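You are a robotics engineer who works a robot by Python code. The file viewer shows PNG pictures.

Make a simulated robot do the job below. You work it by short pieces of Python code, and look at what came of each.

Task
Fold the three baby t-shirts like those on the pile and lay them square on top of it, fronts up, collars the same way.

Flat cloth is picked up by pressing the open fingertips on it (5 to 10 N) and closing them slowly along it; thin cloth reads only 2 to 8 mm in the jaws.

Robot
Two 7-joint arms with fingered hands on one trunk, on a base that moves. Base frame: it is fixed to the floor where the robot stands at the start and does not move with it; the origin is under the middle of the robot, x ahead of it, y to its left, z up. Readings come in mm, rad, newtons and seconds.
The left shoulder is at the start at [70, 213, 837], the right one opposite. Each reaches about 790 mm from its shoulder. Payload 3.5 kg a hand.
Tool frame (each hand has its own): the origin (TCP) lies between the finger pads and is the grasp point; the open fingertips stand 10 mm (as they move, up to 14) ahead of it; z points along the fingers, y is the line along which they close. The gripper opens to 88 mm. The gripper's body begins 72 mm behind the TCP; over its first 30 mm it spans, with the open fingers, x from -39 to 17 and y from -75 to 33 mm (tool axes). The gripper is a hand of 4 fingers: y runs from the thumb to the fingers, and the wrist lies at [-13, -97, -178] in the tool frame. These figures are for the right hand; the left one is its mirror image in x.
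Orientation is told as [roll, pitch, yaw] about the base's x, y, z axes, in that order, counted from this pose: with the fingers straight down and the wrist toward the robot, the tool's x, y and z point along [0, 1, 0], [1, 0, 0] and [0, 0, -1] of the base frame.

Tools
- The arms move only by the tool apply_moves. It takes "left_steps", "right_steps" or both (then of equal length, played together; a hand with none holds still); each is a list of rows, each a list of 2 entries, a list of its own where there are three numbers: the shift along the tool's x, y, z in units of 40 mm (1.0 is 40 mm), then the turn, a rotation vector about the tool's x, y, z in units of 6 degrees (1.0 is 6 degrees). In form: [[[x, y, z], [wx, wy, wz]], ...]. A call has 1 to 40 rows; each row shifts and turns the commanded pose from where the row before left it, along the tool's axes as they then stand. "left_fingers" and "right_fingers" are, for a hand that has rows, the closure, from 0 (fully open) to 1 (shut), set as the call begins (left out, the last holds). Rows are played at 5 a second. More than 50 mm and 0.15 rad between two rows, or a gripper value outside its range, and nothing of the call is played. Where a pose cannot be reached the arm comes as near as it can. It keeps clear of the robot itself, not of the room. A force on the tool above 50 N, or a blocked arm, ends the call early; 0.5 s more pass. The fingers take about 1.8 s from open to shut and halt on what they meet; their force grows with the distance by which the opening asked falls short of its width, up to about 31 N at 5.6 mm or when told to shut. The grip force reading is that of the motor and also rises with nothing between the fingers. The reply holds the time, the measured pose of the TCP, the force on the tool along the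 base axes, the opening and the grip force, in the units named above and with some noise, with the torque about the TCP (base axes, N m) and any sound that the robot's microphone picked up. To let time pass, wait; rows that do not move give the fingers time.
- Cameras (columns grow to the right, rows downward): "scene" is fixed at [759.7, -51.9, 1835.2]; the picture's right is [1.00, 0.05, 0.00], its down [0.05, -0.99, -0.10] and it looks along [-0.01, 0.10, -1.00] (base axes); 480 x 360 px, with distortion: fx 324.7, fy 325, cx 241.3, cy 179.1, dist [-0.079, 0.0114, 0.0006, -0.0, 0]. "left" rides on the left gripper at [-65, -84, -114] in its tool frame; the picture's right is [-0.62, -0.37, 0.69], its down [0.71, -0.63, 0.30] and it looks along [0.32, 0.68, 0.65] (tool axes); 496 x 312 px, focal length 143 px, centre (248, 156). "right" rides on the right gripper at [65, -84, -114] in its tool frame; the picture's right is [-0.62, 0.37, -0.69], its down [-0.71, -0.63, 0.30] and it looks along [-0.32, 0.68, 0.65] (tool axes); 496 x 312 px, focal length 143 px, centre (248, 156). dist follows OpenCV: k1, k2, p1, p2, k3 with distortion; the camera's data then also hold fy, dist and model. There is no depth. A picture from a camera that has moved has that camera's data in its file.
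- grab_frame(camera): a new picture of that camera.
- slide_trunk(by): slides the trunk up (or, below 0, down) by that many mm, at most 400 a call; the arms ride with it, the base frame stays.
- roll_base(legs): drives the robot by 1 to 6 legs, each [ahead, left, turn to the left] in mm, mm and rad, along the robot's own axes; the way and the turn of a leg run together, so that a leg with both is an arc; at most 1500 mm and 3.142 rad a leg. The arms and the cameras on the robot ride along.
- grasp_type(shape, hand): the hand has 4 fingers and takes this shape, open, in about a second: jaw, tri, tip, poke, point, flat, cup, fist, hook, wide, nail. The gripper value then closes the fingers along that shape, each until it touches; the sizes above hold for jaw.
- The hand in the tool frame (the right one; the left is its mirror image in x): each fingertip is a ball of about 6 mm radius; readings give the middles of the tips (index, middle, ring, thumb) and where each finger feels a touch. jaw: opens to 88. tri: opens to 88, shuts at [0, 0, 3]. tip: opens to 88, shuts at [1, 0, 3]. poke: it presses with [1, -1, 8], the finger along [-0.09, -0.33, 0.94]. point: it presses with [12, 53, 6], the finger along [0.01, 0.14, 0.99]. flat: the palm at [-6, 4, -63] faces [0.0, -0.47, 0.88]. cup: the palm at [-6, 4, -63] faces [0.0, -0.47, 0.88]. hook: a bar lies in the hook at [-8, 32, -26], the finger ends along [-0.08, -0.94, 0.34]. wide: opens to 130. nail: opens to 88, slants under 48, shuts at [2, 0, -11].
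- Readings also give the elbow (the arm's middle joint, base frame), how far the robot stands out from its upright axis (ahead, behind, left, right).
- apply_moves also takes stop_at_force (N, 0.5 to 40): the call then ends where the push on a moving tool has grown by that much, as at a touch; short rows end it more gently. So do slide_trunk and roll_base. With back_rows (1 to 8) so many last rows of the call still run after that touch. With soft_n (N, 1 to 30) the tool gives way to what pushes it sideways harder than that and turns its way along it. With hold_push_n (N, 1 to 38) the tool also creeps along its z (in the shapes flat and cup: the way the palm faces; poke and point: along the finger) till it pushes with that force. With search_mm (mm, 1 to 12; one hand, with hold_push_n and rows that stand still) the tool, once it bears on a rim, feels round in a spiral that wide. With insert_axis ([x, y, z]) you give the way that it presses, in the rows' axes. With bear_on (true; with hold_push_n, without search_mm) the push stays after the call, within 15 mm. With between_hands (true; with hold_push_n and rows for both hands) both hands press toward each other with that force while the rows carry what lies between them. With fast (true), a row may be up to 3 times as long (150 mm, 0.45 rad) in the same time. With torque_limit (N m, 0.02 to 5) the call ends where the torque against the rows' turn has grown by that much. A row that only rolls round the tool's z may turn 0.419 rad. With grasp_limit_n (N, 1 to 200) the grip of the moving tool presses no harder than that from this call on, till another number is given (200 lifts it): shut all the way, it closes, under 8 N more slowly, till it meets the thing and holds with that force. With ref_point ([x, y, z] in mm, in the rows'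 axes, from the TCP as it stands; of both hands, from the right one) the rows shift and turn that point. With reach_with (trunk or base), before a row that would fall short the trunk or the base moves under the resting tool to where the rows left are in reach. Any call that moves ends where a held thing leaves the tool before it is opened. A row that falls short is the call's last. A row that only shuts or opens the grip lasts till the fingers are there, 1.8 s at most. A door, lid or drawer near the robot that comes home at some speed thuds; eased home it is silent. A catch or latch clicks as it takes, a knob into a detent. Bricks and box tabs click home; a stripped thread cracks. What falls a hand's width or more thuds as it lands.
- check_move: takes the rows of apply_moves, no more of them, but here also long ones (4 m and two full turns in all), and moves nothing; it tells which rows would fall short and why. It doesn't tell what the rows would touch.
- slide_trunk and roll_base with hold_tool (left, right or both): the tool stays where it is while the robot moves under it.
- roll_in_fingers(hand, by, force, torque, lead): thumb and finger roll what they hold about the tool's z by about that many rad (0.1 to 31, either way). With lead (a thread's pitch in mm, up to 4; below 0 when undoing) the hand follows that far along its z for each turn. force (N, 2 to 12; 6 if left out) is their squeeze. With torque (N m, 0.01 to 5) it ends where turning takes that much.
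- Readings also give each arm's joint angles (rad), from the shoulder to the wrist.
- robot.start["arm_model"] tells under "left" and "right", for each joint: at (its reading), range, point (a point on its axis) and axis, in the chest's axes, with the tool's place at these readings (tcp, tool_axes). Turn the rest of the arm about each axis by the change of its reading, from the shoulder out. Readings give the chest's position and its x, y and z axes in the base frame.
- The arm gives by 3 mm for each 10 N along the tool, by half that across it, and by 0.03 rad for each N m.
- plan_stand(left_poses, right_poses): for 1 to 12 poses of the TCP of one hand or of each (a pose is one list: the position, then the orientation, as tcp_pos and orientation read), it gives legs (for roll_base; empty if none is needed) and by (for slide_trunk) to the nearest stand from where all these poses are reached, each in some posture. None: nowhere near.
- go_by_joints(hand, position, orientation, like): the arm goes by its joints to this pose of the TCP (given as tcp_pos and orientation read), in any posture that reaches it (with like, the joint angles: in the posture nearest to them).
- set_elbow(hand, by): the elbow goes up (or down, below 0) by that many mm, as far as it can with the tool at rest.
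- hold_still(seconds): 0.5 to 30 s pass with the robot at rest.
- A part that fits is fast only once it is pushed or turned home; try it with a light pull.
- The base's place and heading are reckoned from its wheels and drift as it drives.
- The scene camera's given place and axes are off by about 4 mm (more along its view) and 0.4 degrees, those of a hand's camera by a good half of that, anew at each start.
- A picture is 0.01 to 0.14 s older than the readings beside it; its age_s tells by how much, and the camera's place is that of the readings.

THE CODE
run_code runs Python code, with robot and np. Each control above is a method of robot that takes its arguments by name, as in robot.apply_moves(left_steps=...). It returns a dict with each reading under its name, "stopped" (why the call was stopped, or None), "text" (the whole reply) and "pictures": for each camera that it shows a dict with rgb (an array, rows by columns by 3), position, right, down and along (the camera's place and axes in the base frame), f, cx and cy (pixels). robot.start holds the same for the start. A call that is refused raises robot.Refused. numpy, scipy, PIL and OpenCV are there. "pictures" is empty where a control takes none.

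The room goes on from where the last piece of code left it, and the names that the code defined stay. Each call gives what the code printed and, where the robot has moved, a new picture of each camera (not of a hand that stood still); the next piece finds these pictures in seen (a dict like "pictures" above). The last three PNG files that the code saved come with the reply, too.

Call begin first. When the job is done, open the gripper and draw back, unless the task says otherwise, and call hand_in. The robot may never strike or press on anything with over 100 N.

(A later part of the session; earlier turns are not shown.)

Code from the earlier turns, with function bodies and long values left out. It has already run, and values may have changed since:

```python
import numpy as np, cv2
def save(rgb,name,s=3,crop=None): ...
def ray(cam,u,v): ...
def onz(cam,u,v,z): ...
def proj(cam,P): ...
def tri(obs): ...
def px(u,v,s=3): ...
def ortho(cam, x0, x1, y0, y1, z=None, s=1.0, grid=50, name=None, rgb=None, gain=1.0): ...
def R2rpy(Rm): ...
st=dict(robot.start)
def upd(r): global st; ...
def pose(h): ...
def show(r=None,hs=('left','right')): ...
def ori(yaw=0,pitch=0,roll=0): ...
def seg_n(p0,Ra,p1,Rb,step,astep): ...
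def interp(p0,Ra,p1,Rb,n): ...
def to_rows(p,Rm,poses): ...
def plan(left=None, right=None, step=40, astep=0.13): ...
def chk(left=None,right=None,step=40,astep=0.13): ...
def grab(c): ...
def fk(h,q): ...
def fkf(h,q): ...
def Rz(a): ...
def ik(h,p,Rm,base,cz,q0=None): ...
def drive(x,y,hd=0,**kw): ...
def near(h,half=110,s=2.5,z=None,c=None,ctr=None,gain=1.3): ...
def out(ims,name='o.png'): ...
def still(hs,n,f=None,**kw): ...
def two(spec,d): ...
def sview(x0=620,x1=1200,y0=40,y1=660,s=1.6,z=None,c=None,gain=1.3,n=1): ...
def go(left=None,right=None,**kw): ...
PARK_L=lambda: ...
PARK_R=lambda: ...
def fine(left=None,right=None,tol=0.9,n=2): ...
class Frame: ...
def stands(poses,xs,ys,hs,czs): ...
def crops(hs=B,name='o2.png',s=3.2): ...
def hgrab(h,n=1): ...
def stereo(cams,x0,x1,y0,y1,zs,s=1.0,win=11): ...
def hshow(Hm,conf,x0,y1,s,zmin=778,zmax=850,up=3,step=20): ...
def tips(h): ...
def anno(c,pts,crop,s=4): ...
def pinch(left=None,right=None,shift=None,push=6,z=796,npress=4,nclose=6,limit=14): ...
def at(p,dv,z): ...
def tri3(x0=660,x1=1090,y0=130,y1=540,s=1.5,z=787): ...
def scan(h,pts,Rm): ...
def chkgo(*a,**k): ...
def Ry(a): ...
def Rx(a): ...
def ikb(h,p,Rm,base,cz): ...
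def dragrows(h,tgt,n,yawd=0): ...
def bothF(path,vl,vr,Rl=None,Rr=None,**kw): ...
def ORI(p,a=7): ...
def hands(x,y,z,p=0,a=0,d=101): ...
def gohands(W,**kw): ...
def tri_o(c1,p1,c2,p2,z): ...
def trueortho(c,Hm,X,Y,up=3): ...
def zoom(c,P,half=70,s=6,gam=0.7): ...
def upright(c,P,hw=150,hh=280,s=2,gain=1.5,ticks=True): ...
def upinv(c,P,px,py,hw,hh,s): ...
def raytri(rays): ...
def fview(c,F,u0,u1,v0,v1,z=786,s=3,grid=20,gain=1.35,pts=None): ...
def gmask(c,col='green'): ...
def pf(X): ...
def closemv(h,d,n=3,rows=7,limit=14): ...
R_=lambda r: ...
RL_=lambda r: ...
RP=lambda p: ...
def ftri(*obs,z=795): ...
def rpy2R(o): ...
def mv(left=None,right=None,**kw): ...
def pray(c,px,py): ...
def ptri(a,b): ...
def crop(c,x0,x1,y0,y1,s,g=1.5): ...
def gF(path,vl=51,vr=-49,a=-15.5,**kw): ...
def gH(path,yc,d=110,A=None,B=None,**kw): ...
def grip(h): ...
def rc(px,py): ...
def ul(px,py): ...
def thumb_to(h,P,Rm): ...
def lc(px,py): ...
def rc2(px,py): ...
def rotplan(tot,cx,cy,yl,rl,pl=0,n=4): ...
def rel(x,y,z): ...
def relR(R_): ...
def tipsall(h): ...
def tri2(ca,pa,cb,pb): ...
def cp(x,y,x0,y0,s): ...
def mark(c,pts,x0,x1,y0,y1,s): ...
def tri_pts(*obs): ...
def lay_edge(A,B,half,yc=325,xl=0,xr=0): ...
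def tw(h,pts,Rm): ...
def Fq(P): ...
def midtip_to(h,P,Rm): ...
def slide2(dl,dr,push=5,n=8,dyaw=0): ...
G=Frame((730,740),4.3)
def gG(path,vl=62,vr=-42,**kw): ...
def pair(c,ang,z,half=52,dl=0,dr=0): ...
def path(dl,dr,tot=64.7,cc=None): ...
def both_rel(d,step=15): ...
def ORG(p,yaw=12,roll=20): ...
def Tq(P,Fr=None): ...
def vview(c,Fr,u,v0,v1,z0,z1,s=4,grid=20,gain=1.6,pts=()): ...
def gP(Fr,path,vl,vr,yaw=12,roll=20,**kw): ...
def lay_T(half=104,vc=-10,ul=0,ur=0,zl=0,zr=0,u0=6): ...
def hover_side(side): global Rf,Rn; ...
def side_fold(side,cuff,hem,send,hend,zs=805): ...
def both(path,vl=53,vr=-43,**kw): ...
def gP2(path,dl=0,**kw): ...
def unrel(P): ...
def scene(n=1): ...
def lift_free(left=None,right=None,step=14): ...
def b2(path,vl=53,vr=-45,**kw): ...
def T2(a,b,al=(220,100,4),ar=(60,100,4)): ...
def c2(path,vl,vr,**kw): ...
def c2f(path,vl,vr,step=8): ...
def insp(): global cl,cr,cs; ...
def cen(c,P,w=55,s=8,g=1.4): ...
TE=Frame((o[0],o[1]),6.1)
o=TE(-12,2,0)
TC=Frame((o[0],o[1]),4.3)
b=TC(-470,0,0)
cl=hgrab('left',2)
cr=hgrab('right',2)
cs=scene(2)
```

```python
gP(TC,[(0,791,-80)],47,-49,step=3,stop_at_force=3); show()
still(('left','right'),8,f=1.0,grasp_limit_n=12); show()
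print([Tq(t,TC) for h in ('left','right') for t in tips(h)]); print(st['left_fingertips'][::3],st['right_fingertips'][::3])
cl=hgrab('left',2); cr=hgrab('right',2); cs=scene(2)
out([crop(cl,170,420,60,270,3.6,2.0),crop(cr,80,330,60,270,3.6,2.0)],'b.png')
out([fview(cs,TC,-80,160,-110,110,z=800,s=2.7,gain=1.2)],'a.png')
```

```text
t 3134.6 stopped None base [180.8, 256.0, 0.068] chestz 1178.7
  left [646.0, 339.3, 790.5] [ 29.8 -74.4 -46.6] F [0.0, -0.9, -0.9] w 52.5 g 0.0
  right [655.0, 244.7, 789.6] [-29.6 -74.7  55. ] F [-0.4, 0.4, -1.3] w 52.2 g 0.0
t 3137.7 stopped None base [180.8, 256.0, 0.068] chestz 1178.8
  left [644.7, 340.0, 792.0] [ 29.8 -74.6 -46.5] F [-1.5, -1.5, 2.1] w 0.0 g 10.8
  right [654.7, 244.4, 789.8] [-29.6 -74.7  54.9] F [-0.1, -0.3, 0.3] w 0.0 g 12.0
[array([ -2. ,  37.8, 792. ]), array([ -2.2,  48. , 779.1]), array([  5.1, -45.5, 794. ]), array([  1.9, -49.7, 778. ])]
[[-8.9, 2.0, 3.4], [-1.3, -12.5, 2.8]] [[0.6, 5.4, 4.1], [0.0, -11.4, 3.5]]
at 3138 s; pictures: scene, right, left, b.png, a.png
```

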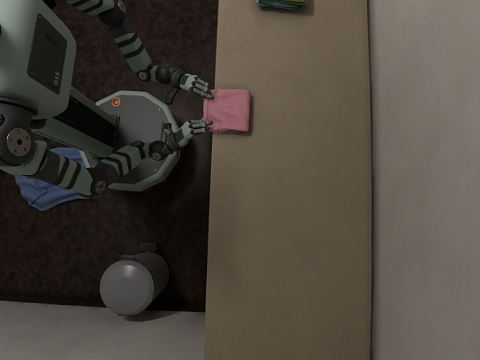

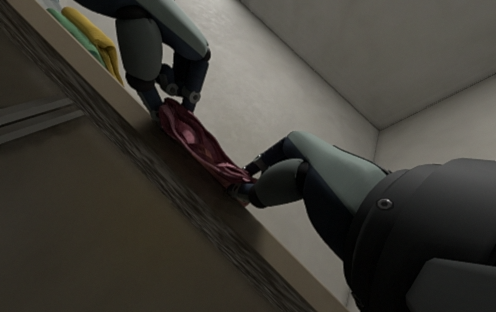

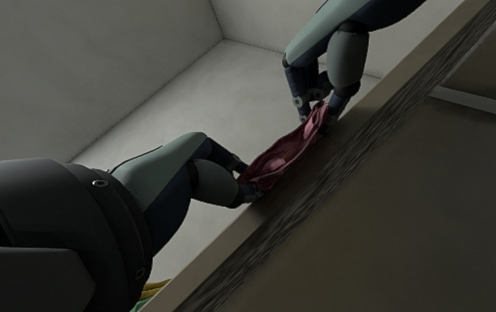

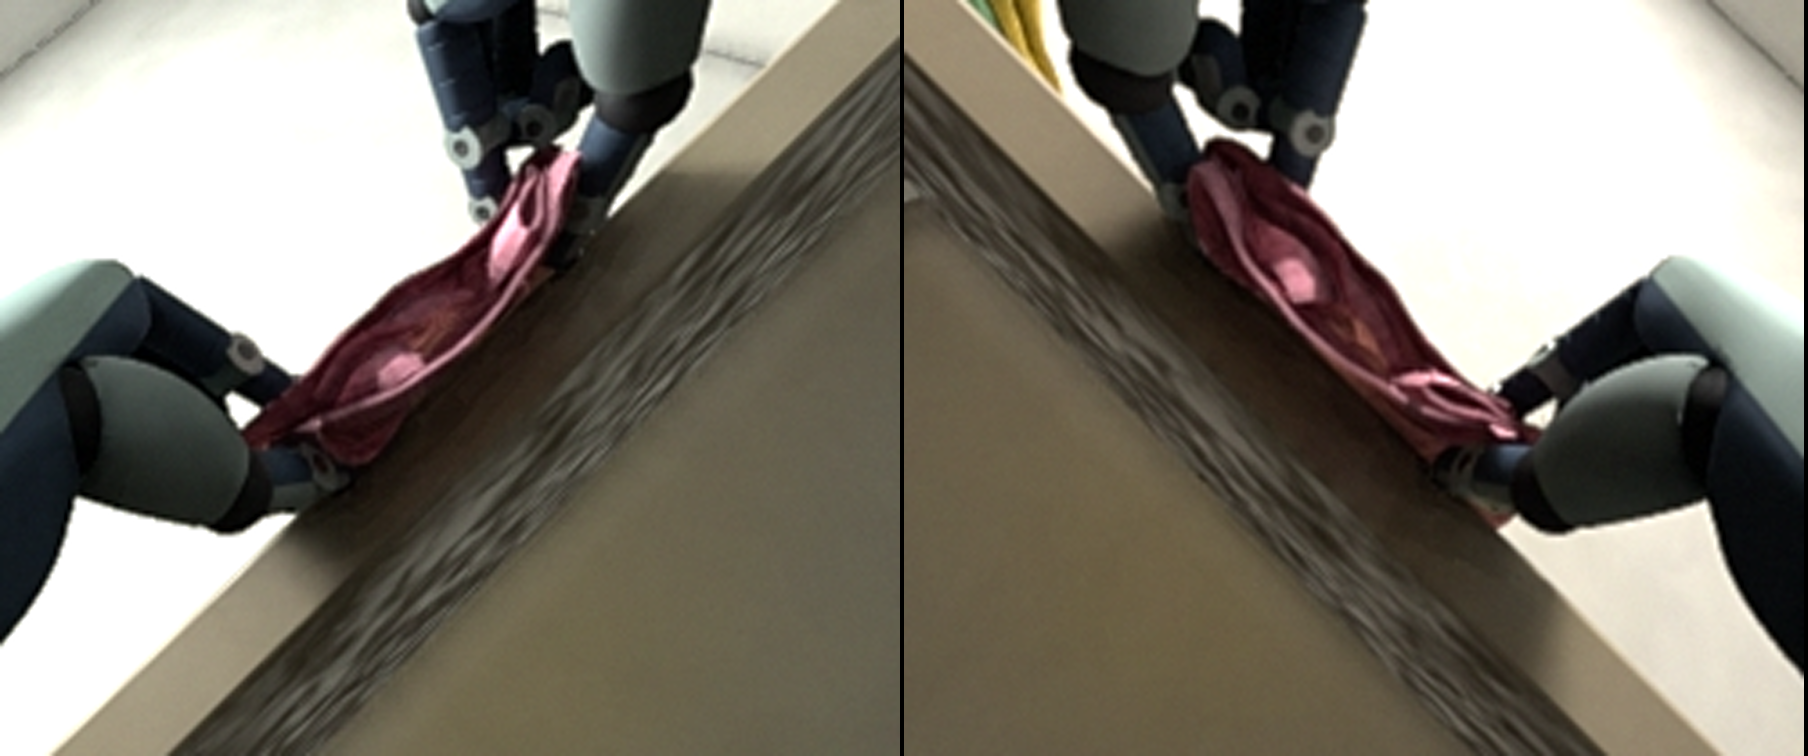

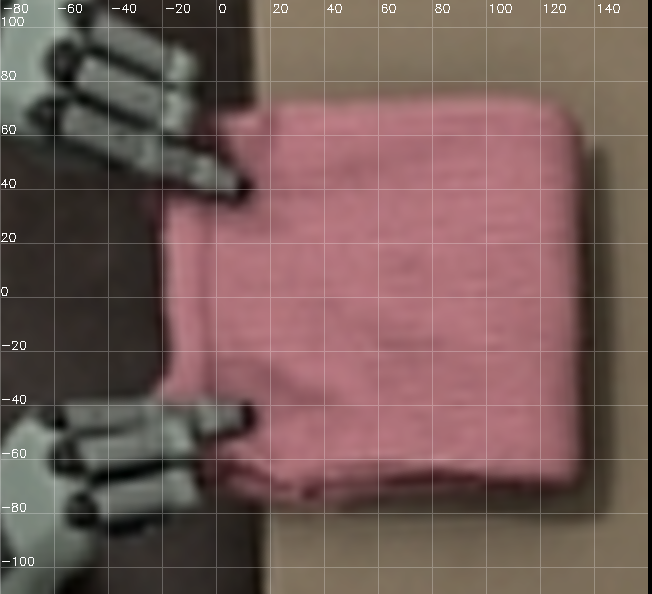

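```python
gP(TC,[(-6,795,-80)],47,-49,step=3); still(('left','right'),3); show()
print(st['left_fingertips'][::3],st['right_fingertips'][::3])
cl=hgrab('left',2); cr=hgrab('right',2); cs=scene(2)
out([crop(cl,170,420,60,270,3.6,2.0),crop(cr,80,330,60,270,3.6,2.0)],'b.png')
out([fview(cs,TC,-80,160,-110,110,z=800,s=2.7,gain=1.2)],'a.png')
```

```text
t 3139.9 stopped None base [180.8, 256.0, 0.068] chestz 1178.7
  left [643.4, 338.0, 795.9] [ 29.7 -74.3 -46.5] F [0.0, -0.4, 0.6] w 0.0 g 4.9
  right [648.8, 243.4, 797.0] [-29.5 -74.6  54.8] F [1.0, 1.3, -0.1] w 0.0 g 11.8
[[-3.0, 5.1, 3.6], [2.0, -10.4, 3.7]] [[0.6, 5.4, 4.1], [0.0, -11.4, 3.5]]
at 3140 s; pictures: scene, right, left, b.png, a.png
```

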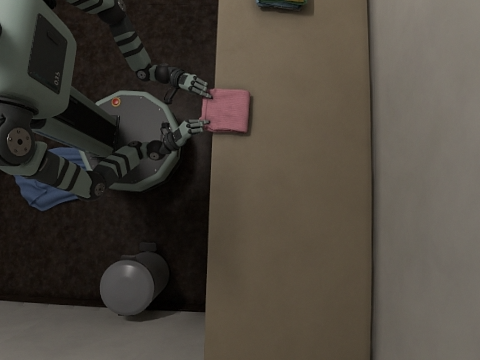

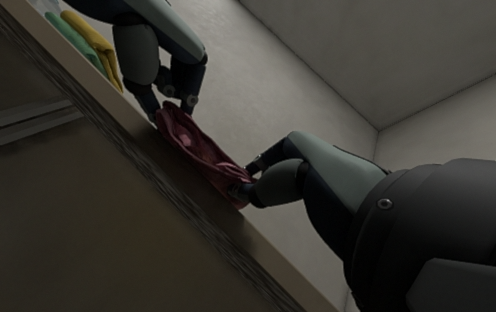

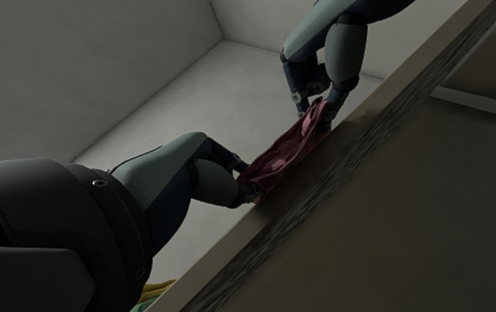

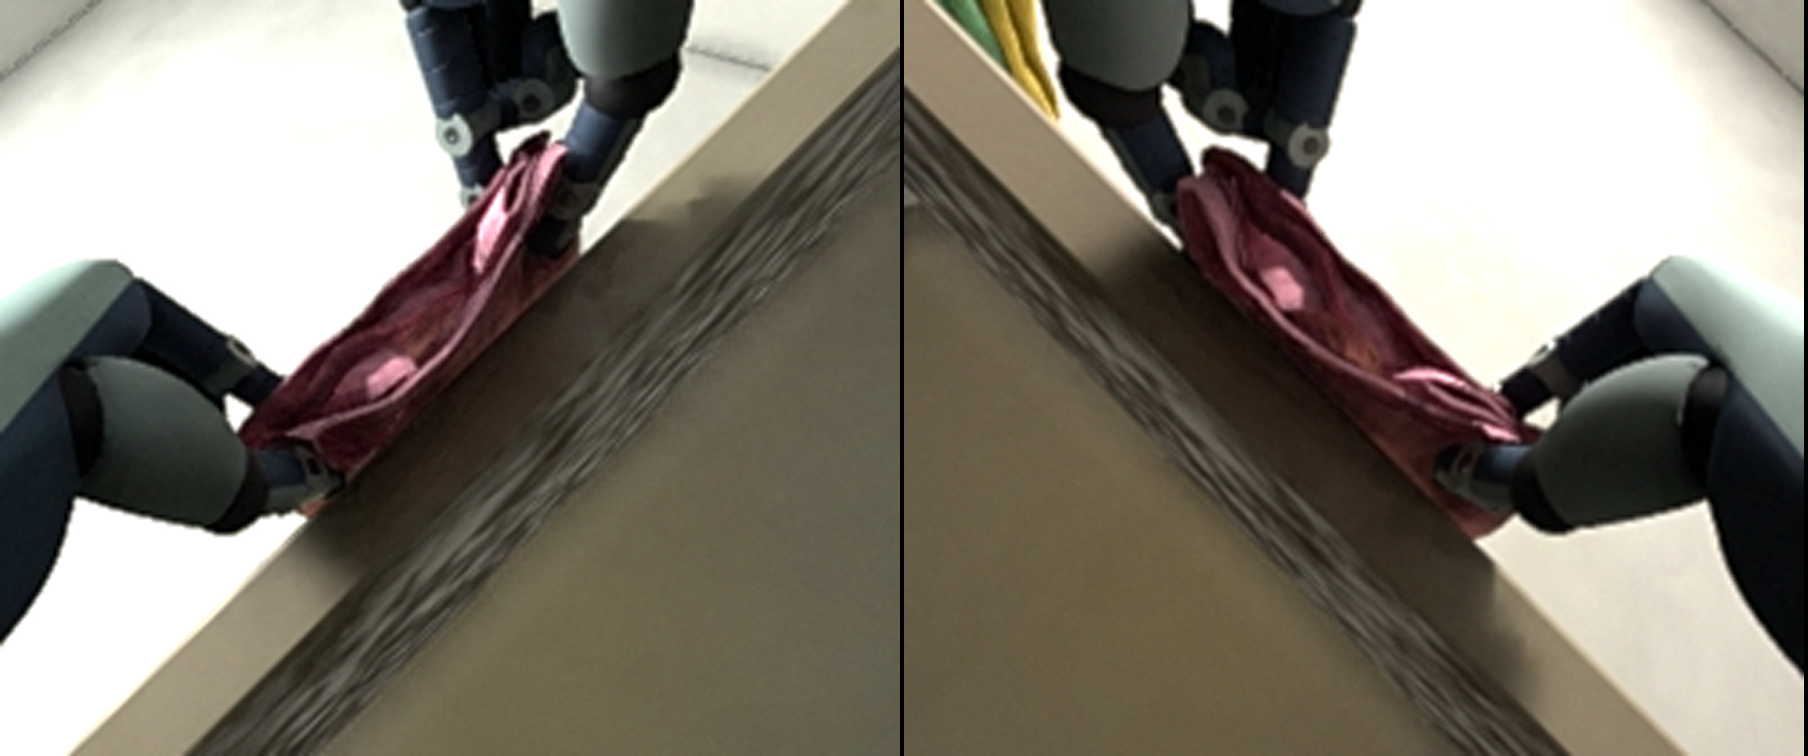

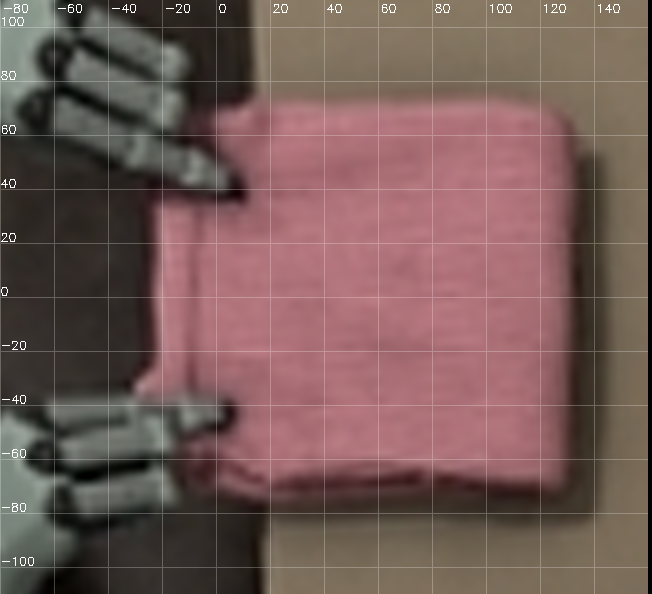

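```python
still(('left','right'),4,f=1.0,grasp_limit_n=12); show(); print(st['left_fingertips'][::3],st['right_fingertips'][::3])
gP(TC,[(-1,815,-74),(11,855,-55)],48,-50,step=10); show(); print(st['left_fingertips'][::3],st['right_fingertips'][::3])
cl=hgrab('left',2); cr=hgrab('right',2); cs=scene(2)
out([crop(cl,170,420,80,290,3.6,1.7),crop(cr,80,330,80,290,3.6,1.7)],'b.png')
```

```text
t 3140.8 stopped None base [180.8, 256.0, 0.068] chestz 1178.7
  left [643.4, 337.9, 796.0] [ 29.7 -74.3 -46.5] F [-0.3, -1.1, -1.5] w 0.0 g 5.1
  right [648.8, 243.4, 797.0] [-29.5 -74.5  55. ] F [0.6, -0.2, -0.5] w 0.0 g 11.6
[[-3.0, 5.1, 3.6], [2.0, -10.4, 3.7]] [[0.6, 5.4, 4.1], [0.0, -11.4, 3.5]]
t 3142.8 stopped None base [180.8, 256.0, 0.068] chestz 1179.0
  left [657.4, 341.7, 853.8] [ -3.7 -53.3 -15.6] F [-0.1, -0.2, 0.0] w 0.0 g 5.6
  right [663.4, 243.5, 855.0] [  2.9 -53.3  25. ] F [0.0, 1.3, -1.1] w 0.0 g 12.0
[[-3.0, 5.1, 3.6], [2.0, -10.4, 3.7]] [[0.9, 4.2, 3.2], [0.0, -11.4, 3.5]]
at 3143 s; pictures: scene, right, left, b.png
```

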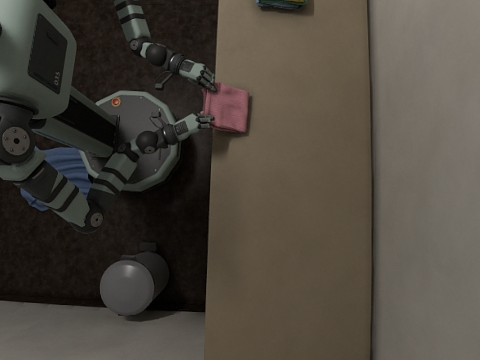

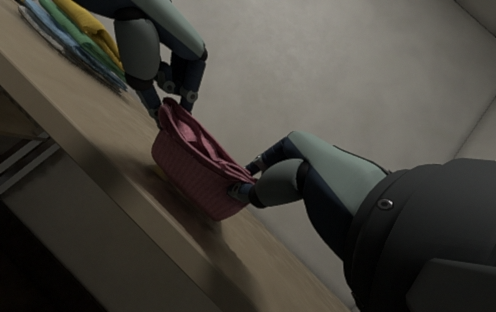

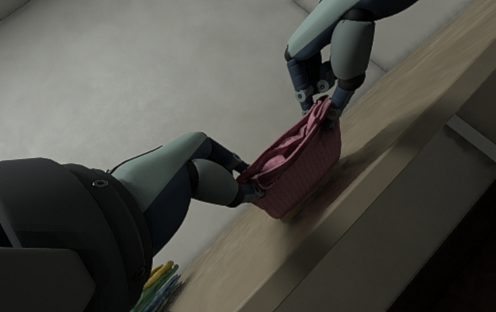

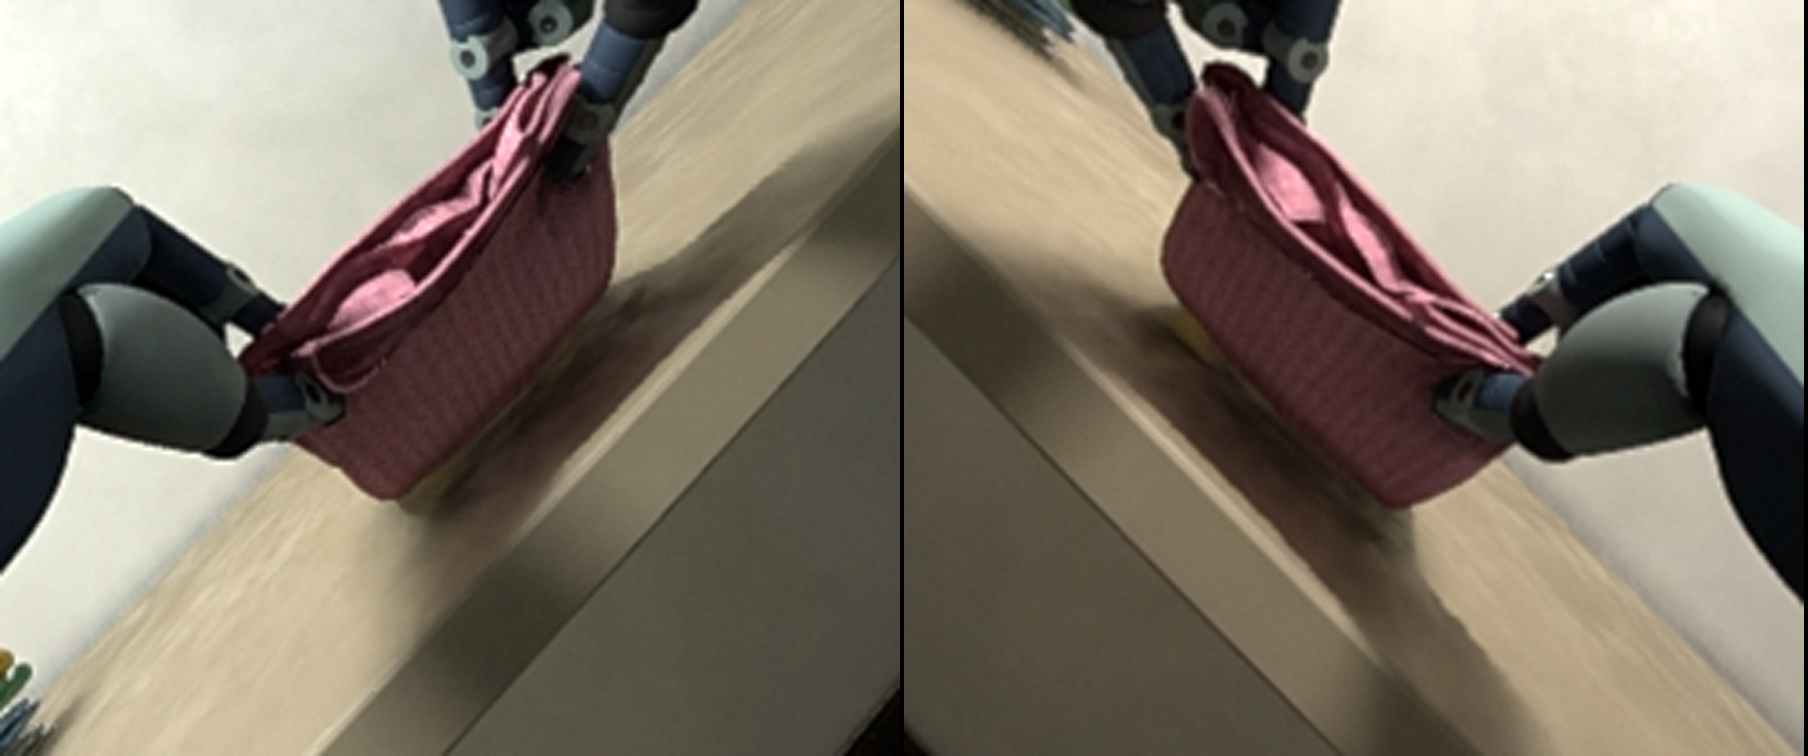

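```python
gP(TC,[(38,900,-35),(66,940,-15),(75,1010,0)],49,-51,step=12); show(); print(st['left_fingertips'][::3],st['right_fingertips'][::3])
cl=hgrab('left',2); cr=hgrab('right',2); cs=scene(2)
out([vview(cl,TC,70,-100,100,850,1070,s=4),vview(cr,TC,70,-100,100,850,1070,s=4)],'b.png')
```

```text
t 3147.2 stopped None base [180.8, 256.0, 0.068] chestz 1180.8
  left [720.6, 345.9, 1009.5] [-19.8  -0.1  -7.7] F [0.2, -1.0, 0.5] w 0.0 g 4.8
  right [729.4, 246.7, 1009.5] [19.9  0.3 16.3] F [0.1, 1.5, 0.2] w 0.0 g 11.9
[[-1.9, 3.4, 4.0], [3.2, -11.8, 2.5]] [[1.1, 3.4, 3.3], [-1.3, -10.7, 2.8]]
at 3148 s; pictures: scene, right, left, b.png
```

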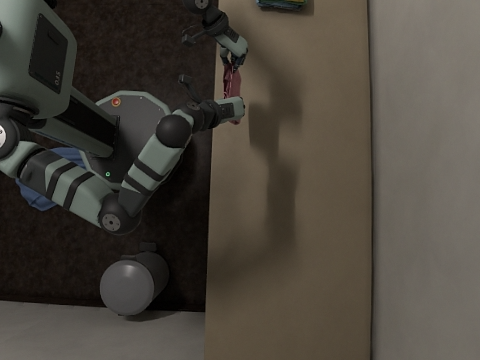

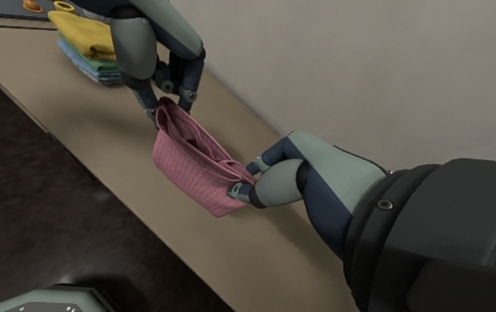

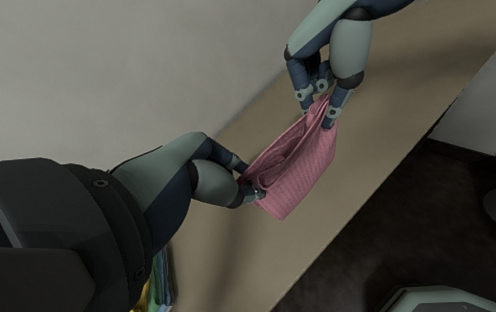

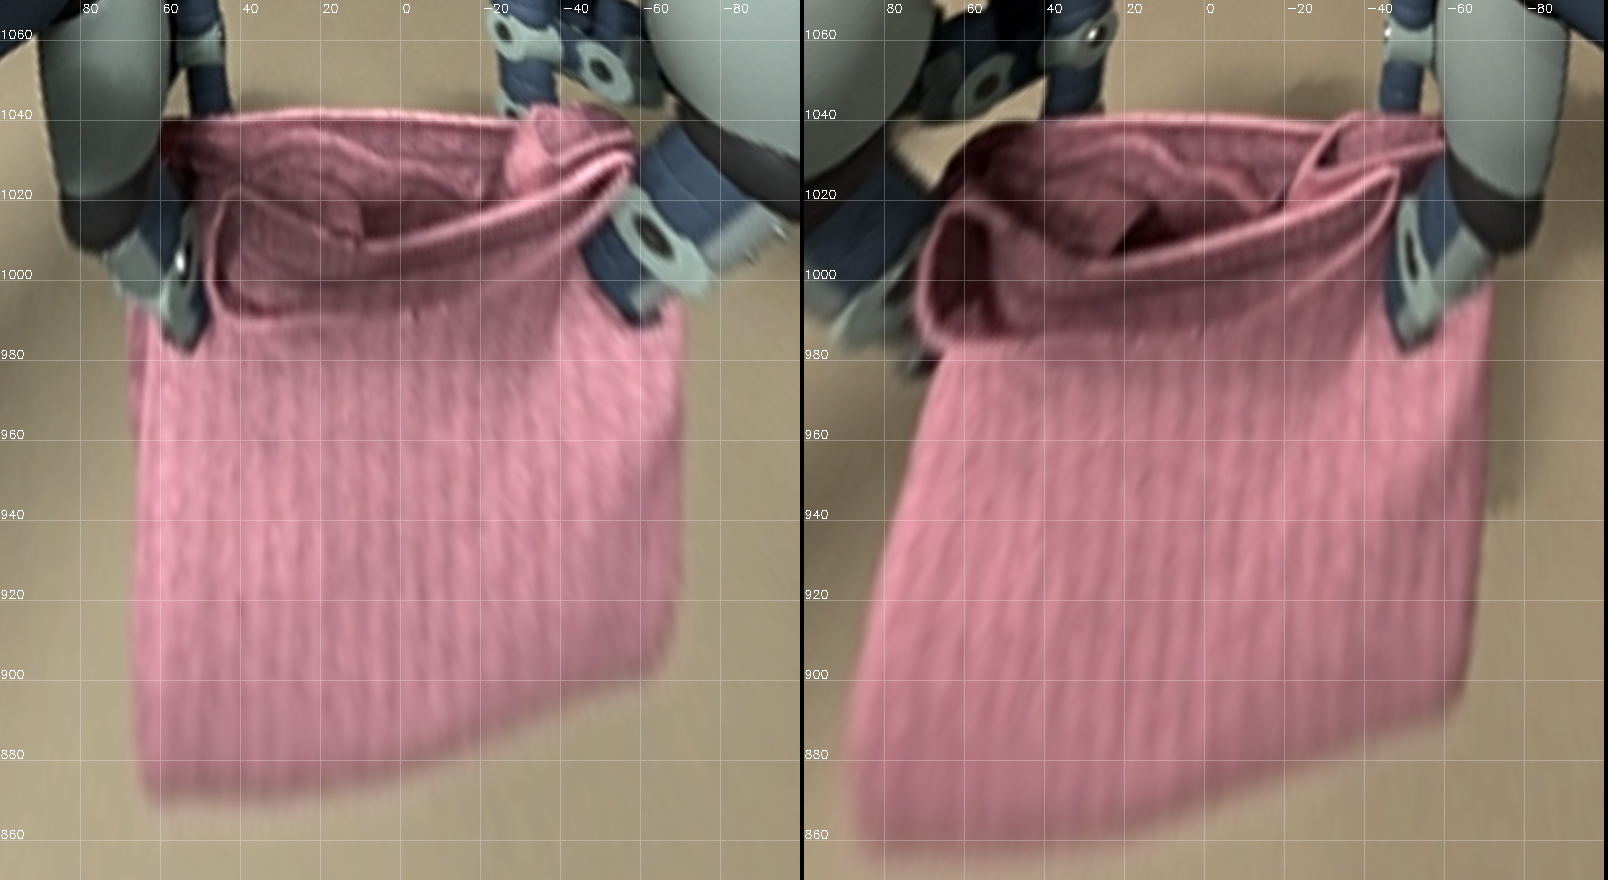

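```python
def triV(cl,cr,Fr,u,a,b):
    pa=np.asarray(proj(cl,Fr(u,a[0],a[1])[None])).ravel()[:2]; pb=np.asarray(proj(cr,Fr(u,b[0],b[1])[None])).ravel()[:2]
    r=tri2(cl,pa,cr,pb); return Tq(r[0],Fr),r[1]
print(triV(cl,cr,TC,70,(63,871),(86,857)),triV(cl,cr,TC,70,(-63,901),(-61,892)))
print(triV(cl,cr,TC,70,(42,990),(66,984)),triV(cl,cr,TC,70,(43,1021),(60,1020)))
print([Tq(t,TC) for h in ('left','right') for t in tips(h)])
out([crop(cl,215,345,90,225,6.5,1.6),crop(cr,140,270,90,225,6.5,1.6)],'b.png')
out([fview(cs,TC,-20,160,-110,110,z=950,s=3.5,gain=1.5)],'a.png')
```

```text
(array([ 55.8,  60. , 912.9]), [1.3, 1.3]) (array([ 66.5, -60.1, 907.2]), [1.3, 1.3])
(array([  54.2,   42.5, 1016.9]), [0.8, 0.8]) (array([  57.7,   43.2, 1038.7]), [0.0, 0.0])
[array([  76.6,   44. , 1006.4]), array([  62.9,   52.3, 1006. ]), array([  78.2,  -49. , 1006.8]), array([  64.9,  -54.3, 1006.5])]
at 3148 s; pictures: b.png, a.png
```

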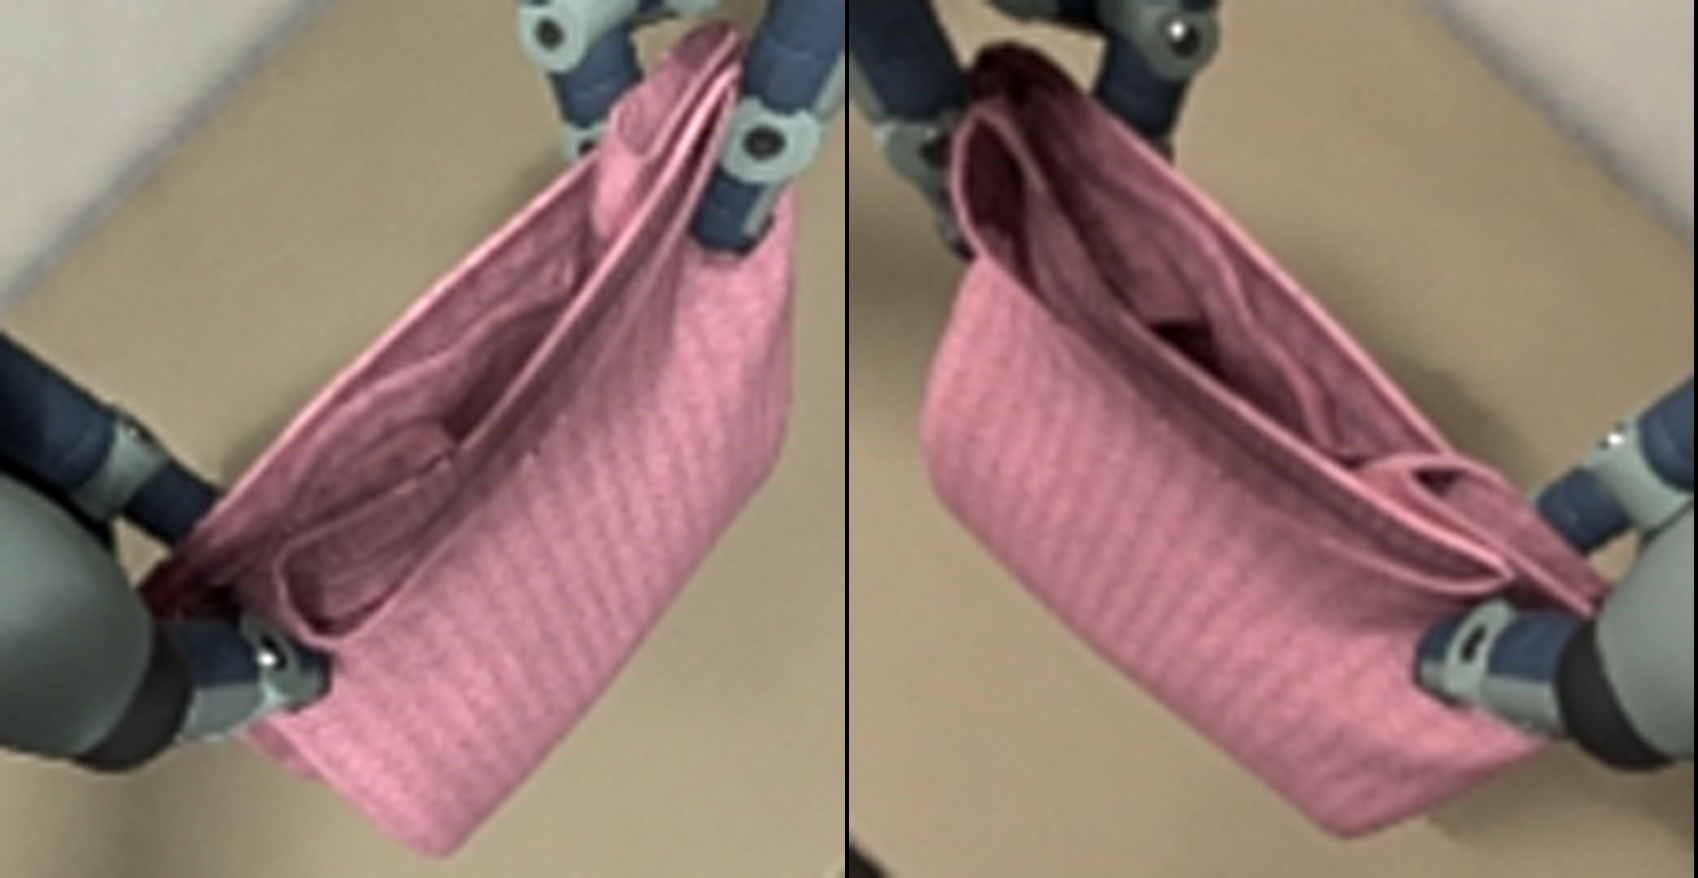

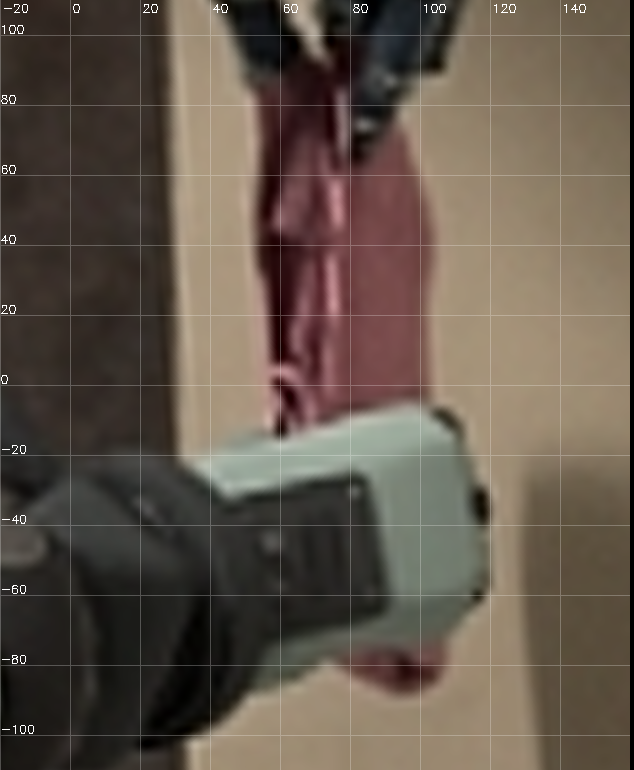

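```python
gP(TC,[(90,1085,0)],49,-51,step=14); show()
b=G(-410,10,0); drive(b[0],b[1],4.3); show()
print(Tq(pose('left')[0],G),Tq(pose('right')[0],G),st['left_fingertips'][::3],st['right_fingertips'][::3])
cl=hgrab('left',2); cr=hgrab('right',2)
out([fview(cl,G,-140,240,-120,150,z=780,s=2.4,gain=1.4),fview(cr,G,-140,240,-120,150,z=780,s=2.4,gain=1.4)],'a.png')
```

```text
t 3149.3 stopped None base [180.8, 256.0, 0.068] chestz 1177.9
  left [737.1, 349.7, 1084.8] [-19.8   0.   -7.7] F [0.2, -2.0, 0.0] w 0.0 g 5.6
  right [745.4, 248.6, 1085.1] [20.5  0.1 16.4] F [0.2, 0.5, -0.9] w 0.0 g 12.4
base [315.4, 730.9, 0.076] None
t 3152.3 stopped None base [315.4, 730.9, 0.076] chestz 1179.6
  left [873.9, 824.8, 1086.2] [-19.7   0.   -7.6] F [0.4, -1.7, -1.1] w 0.0 g 5.2
  right [881.4, 724.7, 1086.8] [20.5 -0.3 16.5] F [0.4, 0.6, 0.3] w 0.0 g 12.3
[ 149.9   73.8 1086.2] [ 149.8  -26.6 1086.8] [[-1.9, 3.4, 4.0], [3.2, -11.8, 2.5]] [[1.1, 3.4, 3.3], [-1.3, -10.7, 2.8]]
at 3153 s; pictures: scene, right, left, a.png
```

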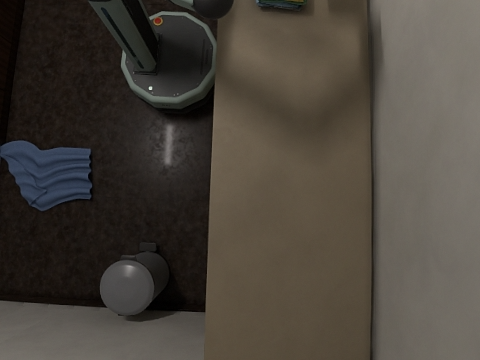

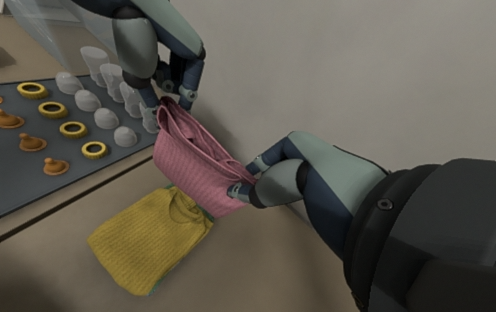

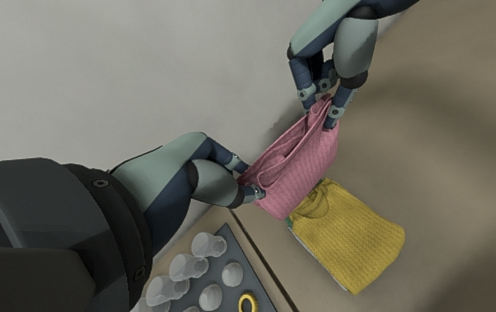

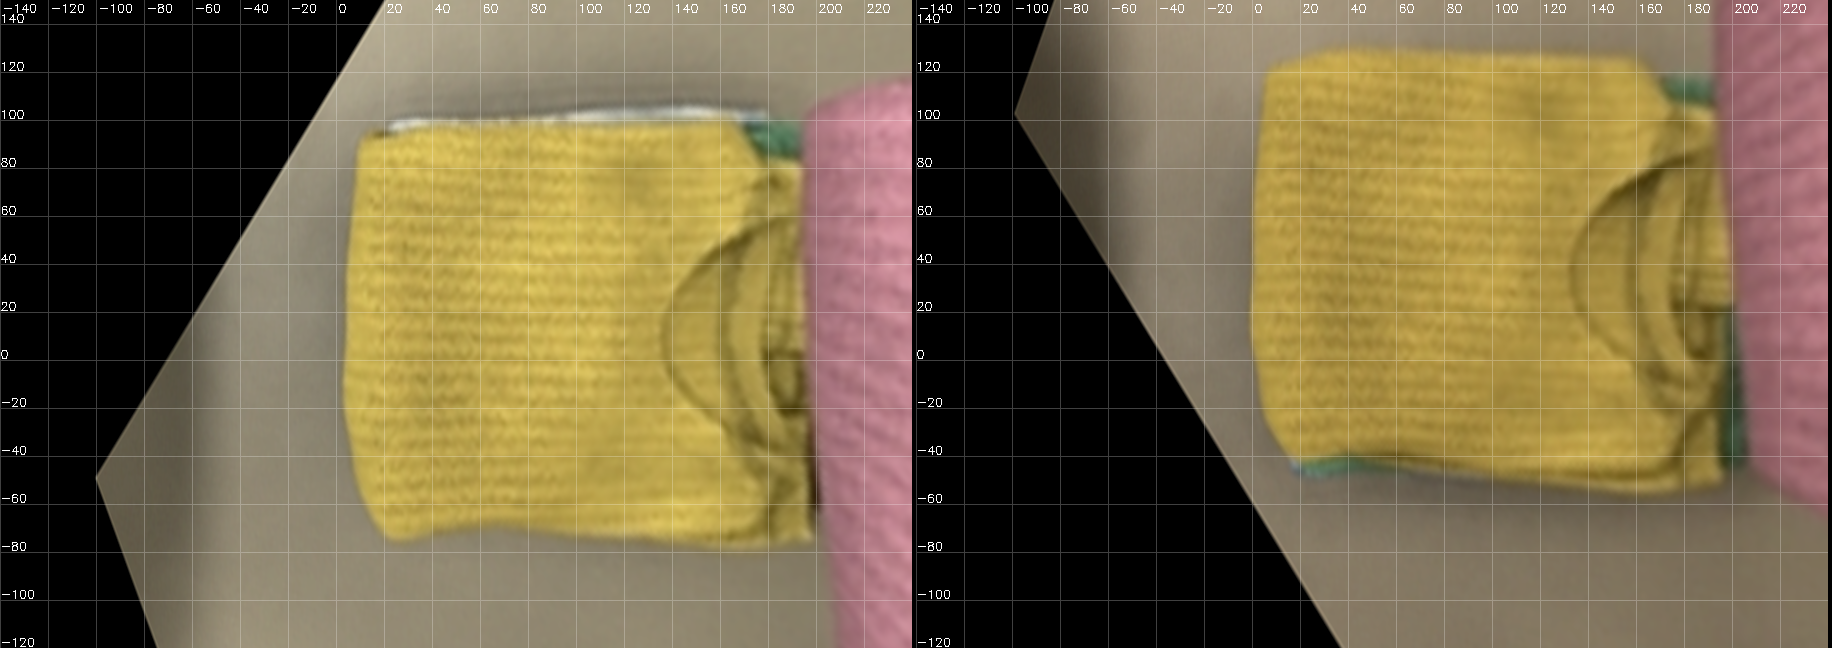

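```python
VL,VR=73,-27
gP2([(180,1050,0,0)],step=12); show()
cl=hgrab('left',3); cr=hgrab('right',3)
out([fview(cl,G,-20,220,-90,130,z=862,s=3.6,gain=1.4),fview(cr,G,-20,220,-90,130,z=862,s=3.6,gain=1.4)],'a.png')
out([fview(cl,G,-20,220,-90,130,z=800,s=3.6,gain=1.4),fview(cr,G,-20,220,-90,130,z=800,s=3.6,gain=1.4)],'b.png')
```

```text
t 3154.2 stopped None base [315.4, 731.1, 0.076] chestz 1180.0
  left [904.3, 829.1, 1049.4] [-20.    0.1  -7.6] F [0.3, -2.2, -0.2] w 0.0 g 5.8
  right [911.5, 728.2, 1048.7] [19.8 -0.1 16.6] F [-0.2, 1.4, -0.2] w 0.0 g 12.3
at 3154 s; pictures: scene, right, left, a.png, b.png
```

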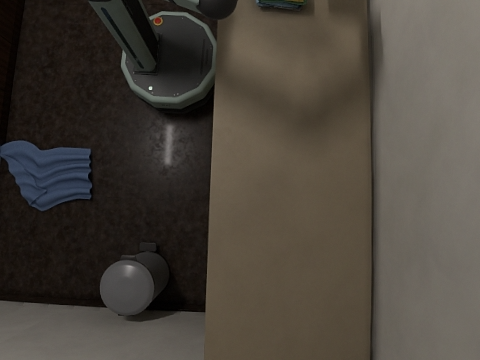

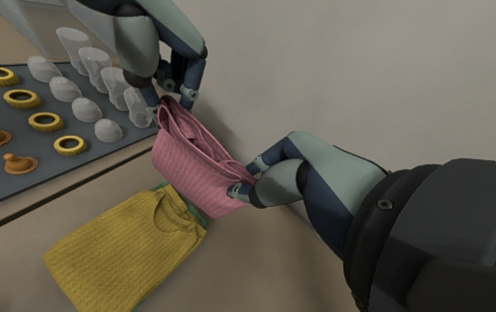

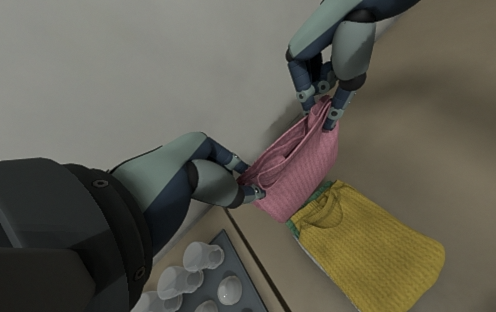

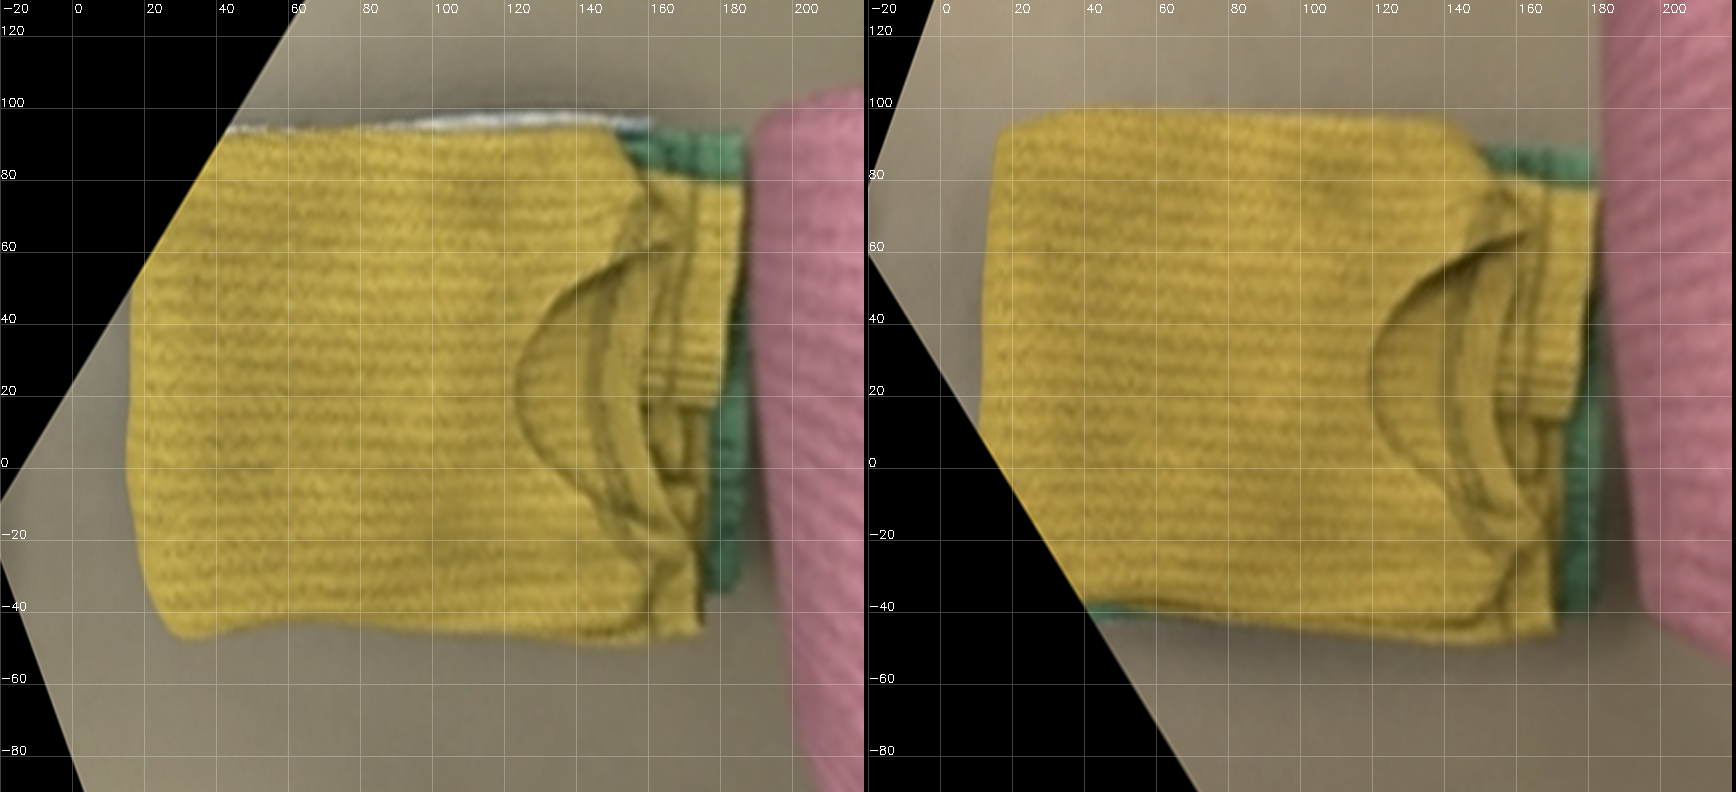

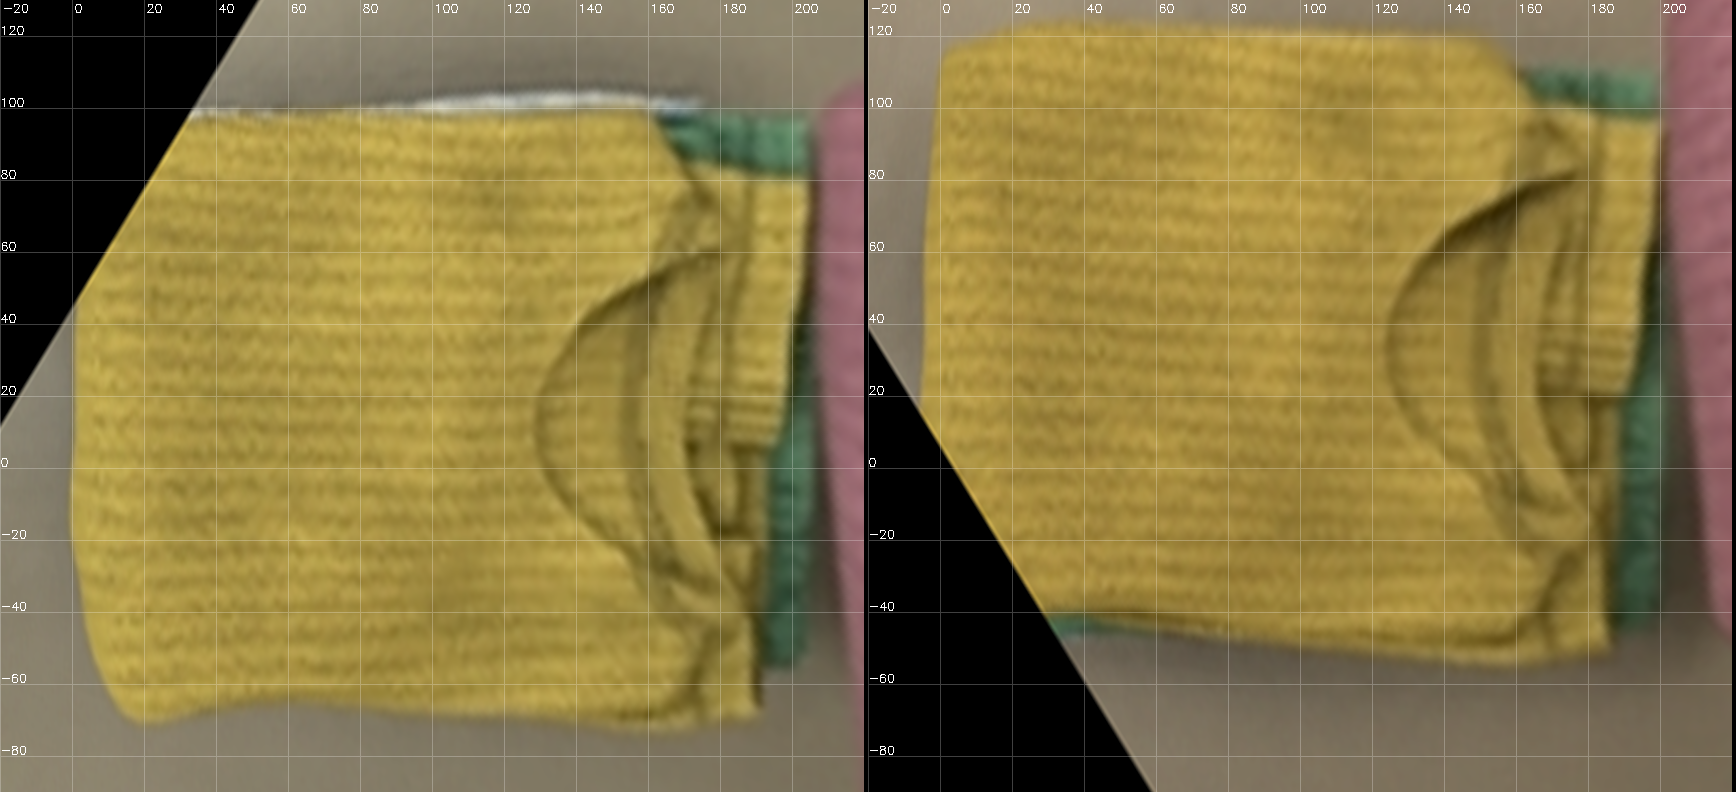

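```python
VL,VR=78,-22
gP2([(150,1050,0,0)],step=12)
upd(robot.slide_trunk(by=-18,hold_tool='both'))
gP2([(67,1046,0,0),(22,1036,0,0)],step=12); show()
cl=hgrab('left',2); cr=hgrab('right',2)
out([crop(cl,170,380,70,270,4.3,1.6),crop(cr,110,320,70,270,4.3,1.6)],'b.png')
out([fview(cl,G,-60,180,-90,130,z=885,s=3.4,gain=1.4),fview(cr,G,-60,180,-90,130,z=885,s=3.4,gain=1.4)],'a.png')
```

```text
t 3159.0 stopped None base [315.4, 731.0, 0.076] chestz 1161.1
  left [743.2, 819.9, 1036.2] [-20.4  -0.1  -7.7] F [-0.2, -1.6, 0.0] w 0.0 g 5.4
  right [755.3, 718.0, 1036.2] [20.  -0.2 16.2] F [-0.9, 1.1, 0.3] w 0.0 g 12.3
at 3159 s; pictures: scene, right, left, b.png, a.png
```

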